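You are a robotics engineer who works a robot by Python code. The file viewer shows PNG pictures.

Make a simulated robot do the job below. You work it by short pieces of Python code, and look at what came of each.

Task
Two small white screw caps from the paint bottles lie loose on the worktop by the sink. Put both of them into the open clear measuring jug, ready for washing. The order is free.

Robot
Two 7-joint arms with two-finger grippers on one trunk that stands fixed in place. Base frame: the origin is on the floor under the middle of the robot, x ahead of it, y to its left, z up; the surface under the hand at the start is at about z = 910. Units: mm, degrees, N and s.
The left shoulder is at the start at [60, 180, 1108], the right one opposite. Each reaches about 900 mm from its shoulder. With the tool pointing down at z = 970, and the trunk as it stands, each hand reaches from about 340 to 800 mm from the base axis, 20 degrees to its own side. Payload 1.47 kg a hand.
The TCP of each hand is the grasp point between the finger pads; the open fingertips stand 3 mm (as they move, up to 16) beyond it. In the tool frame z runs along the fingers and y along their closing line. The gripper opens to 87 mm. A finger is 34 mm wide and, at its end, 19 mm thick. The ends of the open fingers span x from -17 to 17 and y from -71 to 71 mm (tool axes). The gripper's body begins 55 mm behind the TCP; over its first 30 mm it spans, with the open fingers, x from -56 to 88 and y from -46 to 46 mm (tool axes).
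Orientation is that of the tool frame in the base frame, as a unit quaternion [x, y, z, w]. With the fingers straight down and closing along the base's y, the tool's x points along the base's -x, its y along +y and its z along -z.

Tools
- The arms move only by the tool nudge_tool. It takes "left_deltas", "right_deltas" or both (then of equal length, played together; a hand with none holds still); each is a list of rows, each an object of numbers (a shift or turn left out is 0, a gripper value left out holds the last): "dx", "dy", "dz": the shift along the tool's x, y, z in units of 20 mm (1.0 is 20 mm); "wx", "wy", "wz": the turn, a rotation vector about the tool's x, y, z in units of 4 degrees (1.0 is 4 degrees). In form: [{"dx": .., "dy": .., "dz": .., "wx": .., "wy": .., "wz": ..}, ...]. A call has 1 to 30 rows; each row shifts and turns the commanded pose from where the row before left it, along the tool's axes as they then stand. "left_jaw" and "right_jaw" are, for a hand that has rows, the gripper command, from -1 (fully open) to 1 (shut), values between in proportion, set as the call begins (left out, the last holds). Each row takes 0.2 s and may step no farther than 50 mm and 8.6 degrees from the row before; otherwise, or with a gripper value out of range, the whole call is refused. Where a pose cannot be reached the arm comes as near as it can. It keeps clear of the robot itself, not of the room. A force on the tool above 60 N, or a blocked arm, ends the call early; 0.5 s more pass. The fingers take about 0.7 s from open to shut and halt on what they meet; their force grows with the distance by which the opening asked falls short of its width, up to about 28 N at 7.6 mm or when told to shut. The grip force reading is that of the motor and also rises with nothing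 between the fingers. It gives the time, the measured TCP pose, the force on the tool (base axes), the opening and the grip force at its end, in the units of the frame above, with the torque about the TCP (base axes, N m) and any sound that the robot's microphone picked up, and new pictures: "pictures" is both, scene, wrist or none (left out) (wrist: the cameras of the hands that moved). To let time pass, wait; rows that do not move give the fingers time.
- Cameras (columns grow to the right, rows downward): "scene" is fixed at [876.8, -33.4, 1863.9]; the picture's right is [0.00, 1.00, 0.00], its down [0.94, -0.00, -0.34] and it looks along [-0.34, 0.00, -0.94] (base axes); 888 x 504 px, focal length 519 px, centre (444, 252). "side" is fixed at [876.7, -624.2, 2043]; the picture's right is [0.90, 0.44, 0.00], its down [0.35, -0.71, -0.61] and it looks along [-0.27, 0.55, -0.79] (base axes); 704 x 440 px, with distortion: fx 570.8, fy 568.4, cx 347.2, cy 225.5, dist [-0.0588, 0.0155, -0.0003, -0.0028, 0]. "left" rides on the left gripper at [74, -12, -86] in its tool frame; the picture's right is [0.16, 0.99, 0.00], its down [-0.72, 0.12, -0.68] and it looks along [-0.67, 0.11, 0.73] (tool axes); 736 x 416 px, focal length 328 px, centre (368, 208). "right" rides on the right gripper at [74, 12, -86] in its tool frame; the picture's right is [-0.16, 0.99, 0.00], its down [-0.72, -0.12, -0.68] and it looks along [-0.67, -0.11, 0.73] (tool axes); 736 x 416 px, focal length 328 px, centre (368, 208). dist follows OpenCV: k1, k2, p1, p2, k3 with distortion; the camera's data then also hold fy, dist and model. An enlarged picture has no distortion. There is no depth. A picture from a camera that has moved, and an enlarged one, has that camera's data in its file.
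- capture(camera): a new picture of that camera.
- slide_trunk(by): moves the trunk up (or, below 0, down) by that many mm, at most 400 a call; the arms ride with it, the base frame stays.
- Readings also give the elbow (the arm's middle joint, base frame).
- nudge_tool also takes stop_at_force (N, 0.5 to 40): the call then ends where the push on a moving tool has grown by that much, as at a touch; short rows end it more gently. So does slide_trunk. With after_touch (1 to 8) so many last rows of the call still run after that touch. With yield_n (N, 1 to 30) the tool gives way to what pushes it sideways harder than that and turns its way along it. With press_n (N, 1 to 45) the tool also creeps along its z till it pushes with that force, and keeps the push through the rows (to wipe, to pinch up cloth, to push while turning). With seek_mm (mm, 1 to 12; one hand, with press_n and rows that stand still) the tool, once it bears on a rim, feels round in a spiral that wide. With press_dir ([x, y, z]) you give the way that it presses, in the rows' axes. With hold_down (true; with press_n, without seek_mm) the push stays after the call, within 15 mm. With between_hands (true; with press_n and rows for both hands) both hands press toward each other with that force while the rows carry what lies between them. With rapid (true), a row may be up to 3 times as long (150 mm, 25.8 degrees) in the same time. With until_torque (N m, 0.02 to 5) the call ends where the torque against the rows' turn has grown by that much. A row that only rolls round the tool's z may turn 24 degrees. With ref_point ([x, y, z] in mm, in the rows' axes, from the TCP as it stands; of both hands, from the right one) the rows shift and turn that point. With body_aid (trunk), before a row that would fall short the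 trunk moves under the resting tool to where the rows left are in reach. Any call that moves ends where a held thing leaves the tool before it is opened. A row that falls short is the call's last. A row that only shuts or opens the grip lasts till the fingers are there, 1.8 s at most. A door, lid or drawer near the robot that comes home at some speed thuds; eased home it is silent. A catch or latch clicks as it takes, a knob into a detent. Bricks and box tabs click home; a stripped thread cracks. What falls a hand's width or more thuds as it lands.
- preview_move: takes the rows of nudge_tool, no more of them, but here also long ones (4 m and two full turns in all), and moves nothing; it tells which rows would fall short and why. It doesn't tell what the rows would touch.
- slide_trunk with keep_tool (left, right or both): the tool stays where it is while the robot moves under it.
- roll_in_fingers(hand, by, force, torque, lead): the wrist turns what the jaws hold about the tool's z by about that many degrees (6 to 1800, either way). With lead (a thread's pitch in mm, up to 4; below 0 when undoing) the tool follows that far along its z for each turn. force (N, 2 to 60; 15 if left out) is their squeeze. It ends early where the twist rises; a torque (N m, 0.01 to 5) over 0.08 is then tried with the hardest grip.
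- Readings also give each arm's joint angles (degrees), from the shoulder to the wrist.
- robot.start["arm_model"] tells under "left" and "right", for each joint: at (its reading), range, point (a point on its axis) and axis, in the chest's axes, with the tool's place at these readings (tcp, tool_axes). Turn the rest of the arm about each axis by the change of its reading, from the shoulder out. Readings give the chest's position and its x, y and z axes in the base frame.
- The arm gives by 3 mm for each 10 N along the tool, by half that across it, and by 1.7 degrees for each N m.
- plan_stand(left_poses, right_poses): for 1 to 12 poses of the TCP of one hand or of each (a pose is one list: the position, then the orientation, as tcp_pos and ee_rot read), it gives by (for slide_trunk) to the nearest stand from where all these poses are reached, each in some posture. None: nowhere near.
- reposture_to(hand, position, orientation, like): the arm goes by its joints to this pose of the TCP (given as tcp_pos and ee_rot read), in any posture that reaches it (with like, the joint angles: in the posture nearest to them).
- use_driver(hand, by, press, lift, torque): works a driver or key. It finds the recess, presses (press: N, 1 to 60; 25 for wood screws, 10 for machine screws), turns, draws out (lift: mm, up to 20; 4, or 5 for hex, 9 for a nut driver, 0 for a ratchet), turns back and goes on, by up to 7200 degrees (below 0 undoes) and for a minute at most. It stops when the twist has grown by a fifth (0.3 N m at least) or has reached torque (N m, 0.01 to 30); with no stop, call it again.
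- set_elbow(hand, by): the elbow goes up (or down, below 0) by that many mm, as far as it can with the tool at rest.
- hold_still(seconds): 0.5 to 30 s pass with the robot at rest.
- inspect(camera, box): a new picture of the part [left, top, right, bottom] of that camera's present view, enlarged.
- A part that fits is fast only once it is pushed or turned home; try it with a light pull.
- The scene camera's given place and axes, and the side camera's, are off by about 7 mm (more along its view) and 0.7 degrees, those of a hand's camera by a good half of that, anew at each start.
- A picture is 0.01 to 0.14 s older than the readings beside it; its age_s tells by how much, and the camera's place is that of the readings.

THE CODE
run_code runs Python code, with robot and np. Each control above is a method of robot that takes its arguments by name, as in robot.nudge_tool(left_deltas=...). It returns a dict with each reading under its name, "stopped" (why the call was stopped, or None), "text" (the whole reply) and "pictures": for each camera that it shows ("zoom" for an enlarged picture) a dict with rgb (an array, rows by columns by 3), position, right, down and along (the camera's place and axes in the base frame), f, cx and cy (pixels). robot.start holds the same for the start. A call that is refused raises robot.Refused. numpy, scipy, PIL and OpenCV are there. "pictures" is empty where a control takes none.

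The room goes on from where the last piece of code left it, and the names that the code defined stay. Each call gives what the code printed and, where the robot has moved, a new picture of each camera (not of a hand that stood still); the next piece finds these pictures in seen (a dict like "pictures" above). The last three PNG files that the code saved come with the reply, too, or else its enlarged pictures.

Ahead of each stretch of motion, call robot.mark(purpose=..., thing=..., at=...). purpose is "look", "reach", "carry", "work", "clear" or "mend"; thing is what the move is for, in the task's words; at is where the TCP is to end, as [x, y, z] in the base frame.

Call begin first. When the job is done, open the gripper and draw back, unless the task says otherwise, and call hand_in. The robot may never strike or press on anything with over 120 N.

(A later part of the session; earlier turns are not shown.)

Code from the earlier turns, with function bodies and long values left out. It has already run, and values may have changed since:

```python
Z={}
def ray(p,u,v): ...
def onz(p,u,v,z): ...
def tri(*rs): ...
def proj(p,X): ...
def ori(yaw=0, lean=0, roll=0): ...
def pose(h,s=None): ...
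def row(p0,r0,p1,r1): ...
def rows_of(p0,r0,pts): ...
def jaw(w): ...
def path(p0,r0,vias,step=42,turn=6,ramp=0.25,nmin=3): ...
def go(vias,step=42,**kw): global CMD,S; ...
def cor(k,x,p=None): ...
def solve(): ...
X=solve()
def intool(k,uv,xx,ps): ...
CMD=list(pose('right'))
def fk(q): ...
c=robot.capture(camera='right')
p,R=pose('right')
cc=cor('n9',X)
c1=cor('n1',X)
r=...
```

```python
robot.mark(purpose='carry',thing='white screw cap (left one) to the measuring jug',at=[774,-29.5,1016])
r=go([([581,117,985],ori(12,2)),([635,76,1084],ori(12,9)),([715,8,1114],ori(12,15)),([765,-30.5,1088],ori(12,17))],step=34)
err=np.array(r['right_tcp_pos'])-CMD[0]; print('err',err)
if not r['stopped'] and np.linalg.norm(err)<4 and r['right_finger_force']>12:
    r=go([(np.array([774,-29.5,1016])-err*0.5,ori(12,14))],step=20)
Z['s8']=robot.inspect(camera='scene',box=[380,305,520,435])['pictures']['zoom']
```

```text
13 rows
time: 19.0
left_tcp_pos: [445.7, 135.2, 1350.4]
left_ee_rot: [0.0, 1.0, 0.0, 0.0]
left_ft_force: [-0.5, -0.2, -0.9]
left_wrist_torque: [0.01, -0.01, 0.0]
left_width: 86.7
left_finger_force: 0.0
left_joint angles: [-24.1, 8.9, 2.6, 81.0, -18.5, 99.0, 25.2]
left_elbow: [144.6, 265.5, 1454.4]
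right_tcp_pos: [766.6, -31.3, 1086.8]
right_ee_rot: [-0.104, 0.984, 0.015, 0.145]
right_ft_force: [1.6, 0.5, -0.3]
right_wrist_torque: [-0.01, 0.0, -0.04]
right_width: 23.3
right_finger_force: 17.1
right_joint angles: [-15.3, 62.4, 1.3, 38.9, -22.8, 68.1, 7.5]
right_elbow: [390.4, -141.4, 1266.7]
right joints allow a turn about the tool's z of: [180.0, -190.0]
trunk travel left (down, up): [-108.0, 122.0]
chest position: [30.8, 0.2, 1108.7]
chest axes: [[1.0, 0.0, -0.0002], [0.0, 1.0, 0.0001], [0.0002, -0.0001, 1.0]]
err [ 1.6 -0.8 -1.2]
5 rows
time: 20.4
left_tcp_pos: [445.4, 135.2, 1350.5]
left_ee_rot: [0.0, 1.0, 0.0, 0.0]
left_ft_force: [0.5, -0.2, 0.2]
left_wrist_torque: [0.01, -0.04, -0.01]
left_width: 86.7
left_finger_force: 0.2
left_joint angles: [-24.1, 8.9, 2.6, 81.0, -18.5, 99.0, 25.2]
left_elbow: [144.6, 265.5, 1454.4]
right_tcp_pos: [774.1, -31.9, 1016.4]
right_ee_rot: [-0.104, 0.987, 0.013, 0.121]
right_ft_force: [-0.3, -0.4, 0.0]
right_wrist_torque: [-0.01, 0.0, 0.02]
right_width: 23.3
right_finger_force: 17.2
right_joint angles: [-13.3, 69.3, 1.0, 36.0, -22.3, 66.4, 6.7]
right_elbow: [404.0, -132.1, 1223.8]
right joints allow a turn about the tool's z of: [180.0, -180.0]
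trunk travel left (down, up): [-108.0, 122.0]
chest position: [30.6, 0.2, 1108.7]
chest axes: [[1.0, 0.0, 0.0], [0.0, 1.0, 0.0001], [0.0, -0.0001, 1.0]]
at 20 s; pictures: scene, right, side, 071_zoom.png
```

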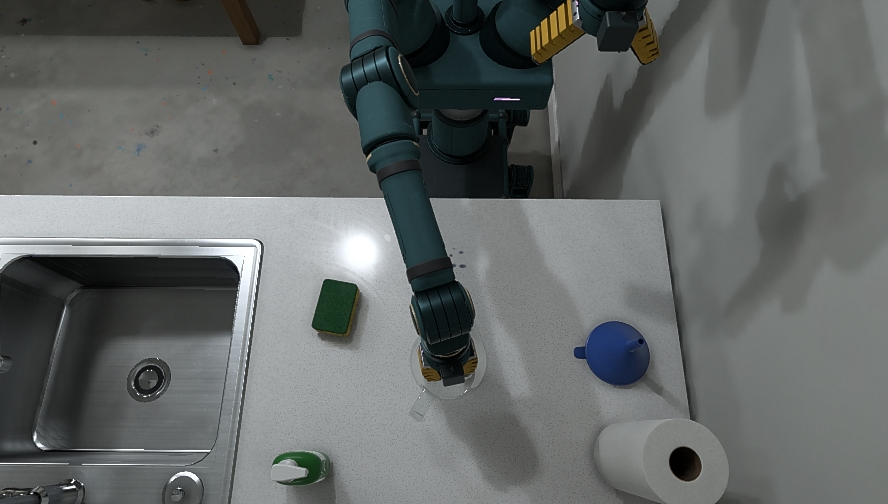

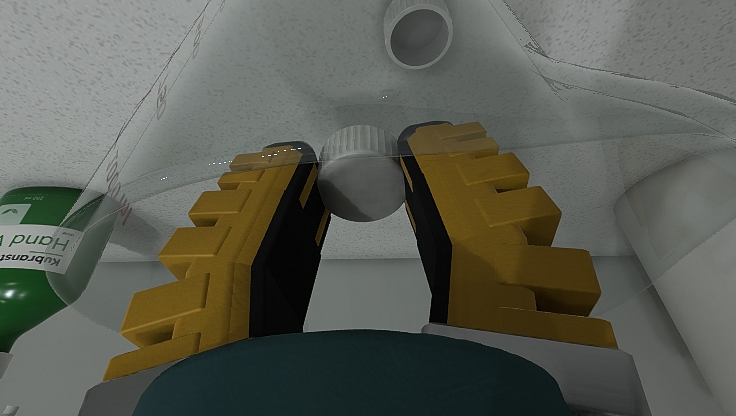

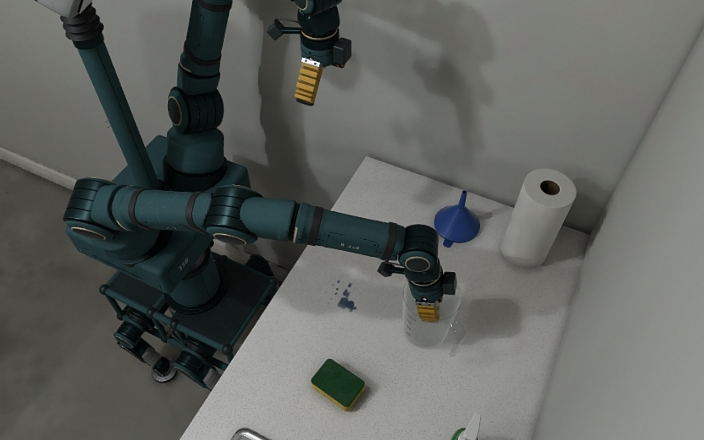

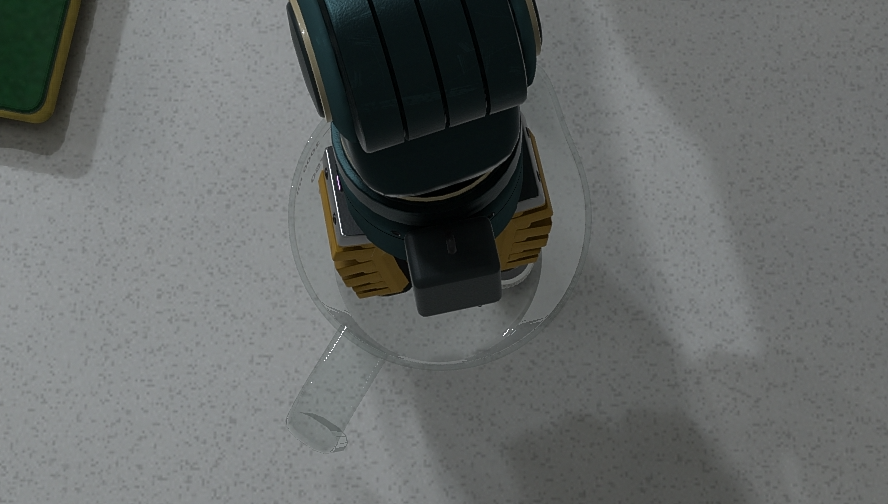

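```python
robot.mark(purpose='clear',thing='white screw cap (left one) in the measuring jug',at=[620,-115,1165])
S=r=robot.nudge_tool(right_deltas=[{}],right_jaw=jaw(33)); print(r['text'])
if not r['stopped'] and r['right_width']>31 and r['right_finger_force']<8:
    r=go([([765,-29,1096],ori(12,17))],step=26)
    if not r['stopped']:
        r=go([([735,-46,1125],ori(11,15)),([620,-115,1165],ori(6,6))],step=40,right_jaw=-1)
Z['sf']=robot.inspect(camera='scene',box=[380,305,520,435])['pictures']['zoom']
Z['df']=robot.inspect(camera='side',box=[350,220,510,360])['pictures']['zoom']
```

```text
time: 21.2
left_tcp_pos: [445.4, 135.3, 1350.5]
left_ee_rot: [0.0, 1.0, 0.0, 0.0]
left_ft_force: [0.2, 1.0, 0.1]
left_mean force: [-0.28, -0.11, 0.24]
left_wrist_torque: [-0.02, 0.05, 0.01]
left_width: 86.7
left_finger_force: 0.1
left_joint angles: [-24.1, 8.9, 2.6, 81.0, -18.5, 99.0, 25.2]
left_elbow: [144.6, 265.5, 1454.4]
right_tcp_pos: [773.9, -31.7, 1016.4]
right_ee_rot: [-0.104, 0.987, 0.013, 0.121]
right_ft_force: [-0.7, 0.6, 0.2]
right_mean force: [0.23, -0.35, -0.31]
right_wrist_torque: [-0.01, 0.03, -0.02]
right_width: 35.1
right_finger_force: 4.7
right_joint angles: [-13.4, 69.3, 1.0, 36.0, -22.3, 66.4, 6.7]
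right_elbow: [404.0, -132.1, 1223.8]
right joints allow a turn about the tool's z of: [180.0, -180.0]
trunk travel left (down, up): [-108.0, 122.0]
chest position: [30.6, 0.3, 1108.7]
chest axes: [[1.0, 0.0, 0.0], [0.0, 1.0, 0.0], [0.0, 0.0, 1.0]]
4 rows
time: 22.5
left_tcp_pos: [445.3, 135.2, 1350.5]
left_ee_rot: [0.0, 1.0, 0.0, 0.0]
left_ft_force: [-0.3, 0.2, 1.0]
left_wrist_torque: [-0.01, 0.0, -0.05]
left_width: 86.7
left_finger_force: 0.0
left_joint angles: [-24.1, 8.9, 2.6, 81.0, -18.5, 99.0, 25.2]
left_elbow: [144.6, 265.5, 1454.4]
right_tcp_pos: [764.4, -30.3, 1094.9]
right_ee_rot: [-0.102, 0.984, 0.015, 0.147]
right_ft_force: [-0.2, 0.3, -0.5]
right_wrist_torque: [0.01, 0.01, 0.02]
right_width: 35.1
right_finger_force: 4.0
right_joint angles: [-15.9, 62.2, 0.8, 38.3, -22.2, 68.8, 7.5]
right_elbow: [385.3, -139.9, 1268.1]
right joints allow a turn about the tool's z of: [180.0, -190.0]
trunk travel left (down, up): [-108.0, 122.0]
chest position: [30.5, 0.2, 1108.7]
chest axes: [[1.0, 0.0, 0.0001], [0.0, 1.0, 0.0001], [-0.0001, -0.0001, 1.0]]
6 rows
time: 24.2
left_tcp_pos: [445.4, 135.2, 1350.4]
left_ee_rot: [0.0, 1.0, 0.0, 0.0]
left_ft_force: [-0.3, 0.2, -0.1]
left_wrist_torque: [-0.01, 0.04, -0.01]
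left_width: 86.7
left_finger_force: 0.0
left_joint angles: [-24.1, 8.9, 2.6, 80.9, -18.5, 99.0, 25.2]
left_elbow: [145.2, 265.8, 1454.4]
right_tcp_pos: [620.1, -115.7, 1165.2]
right_ee_rot: [-0.053, 0.997, 0.004, 0.054]
right_ft_force: [0.2, -0.5, 0.2]
right_wrist_torque: [0.03, 0.03, 0.0]
right_width: 86.9
right_finger_force: 0.0
right_joint angles: [-14.1, 32.9, 1.1, 76.1, -22.0, 71.4, 15.1]
right_elbow: [284.2, -225.1, 1397.7]
right joints allow a turn about the tool's z of: [210.0, -200.0]
trunk travel left (down, up): [-108.0, 122.0]
chest position: [30.7, 0.3, 1108.5]
chest axes: [[1.0, 0.0, -0.0001], [0.0, 1.0, 0.0], [0.0001, 0.0, 1.0]]
at 24 s; pictures: scene, right, side, 076_zoom.png, 077_zoom.png
```

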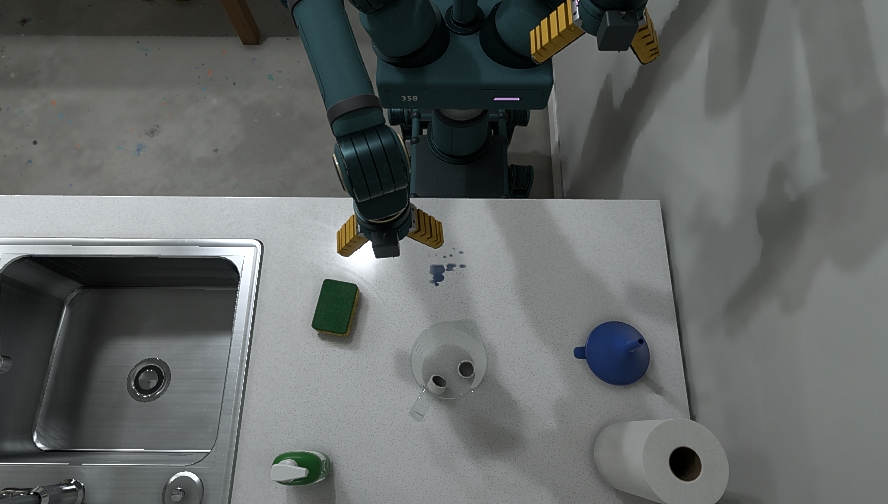

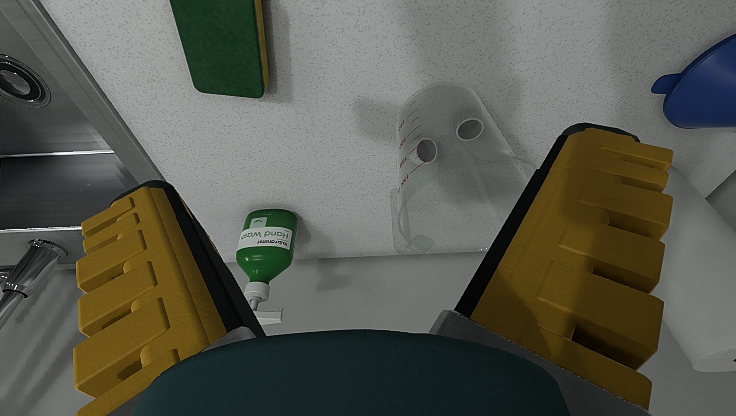

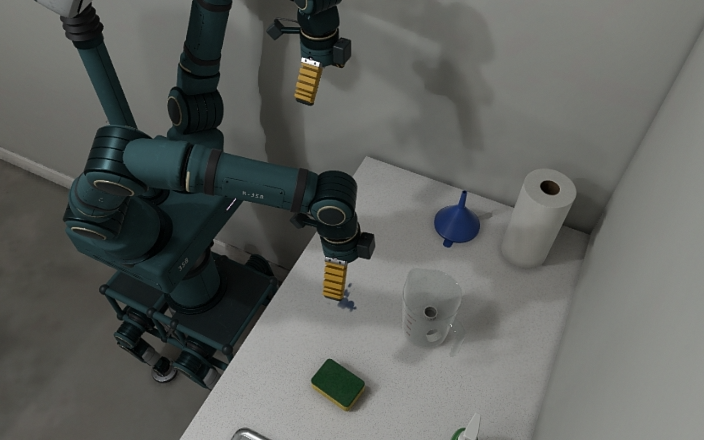

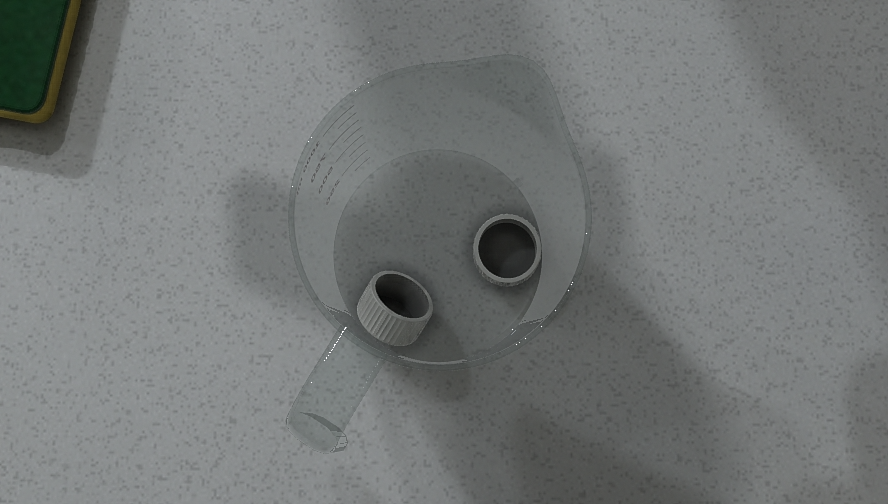

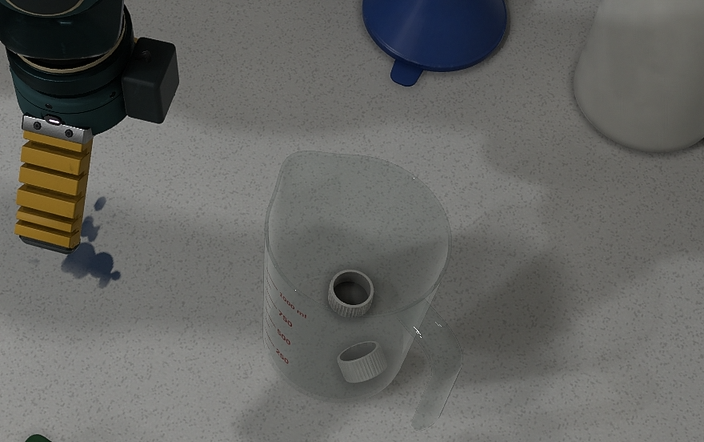

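```python
z=robot.inspect(camera='scene',box=[380,305,520,435])['pictures']['zoom']
print(tri(ray(cor('sf',X),507,248),ray(cor('df',X),351,288)),tri(ray(cor('sf',X),403,295),ray(cor('df',X),358,353)))
```

```text
(array([7.690e+02, 3.000e-01, 9.318e+02]), [0.2, 0.2]) (array([791.1, -46.6, 935.2]), [0.5, 0.5])
at 24 s; pictures: 079_zoom.png
```

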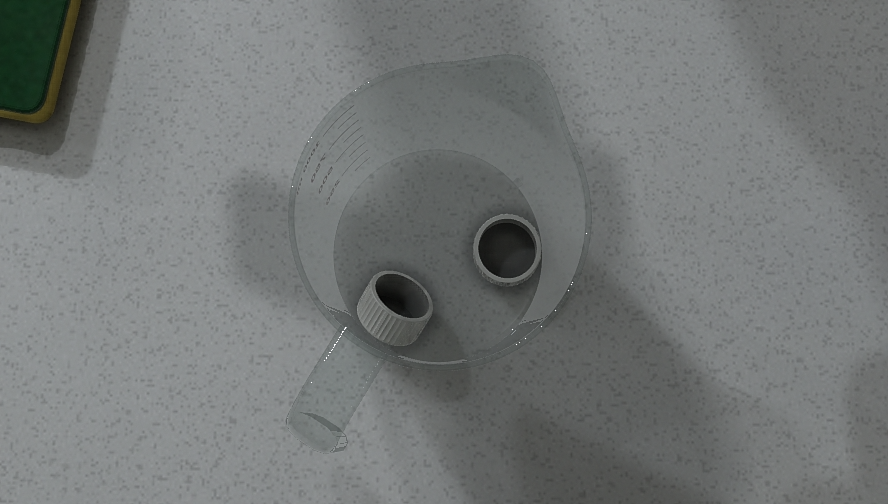

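Request:
hand_in()

```text
Handed in.
```

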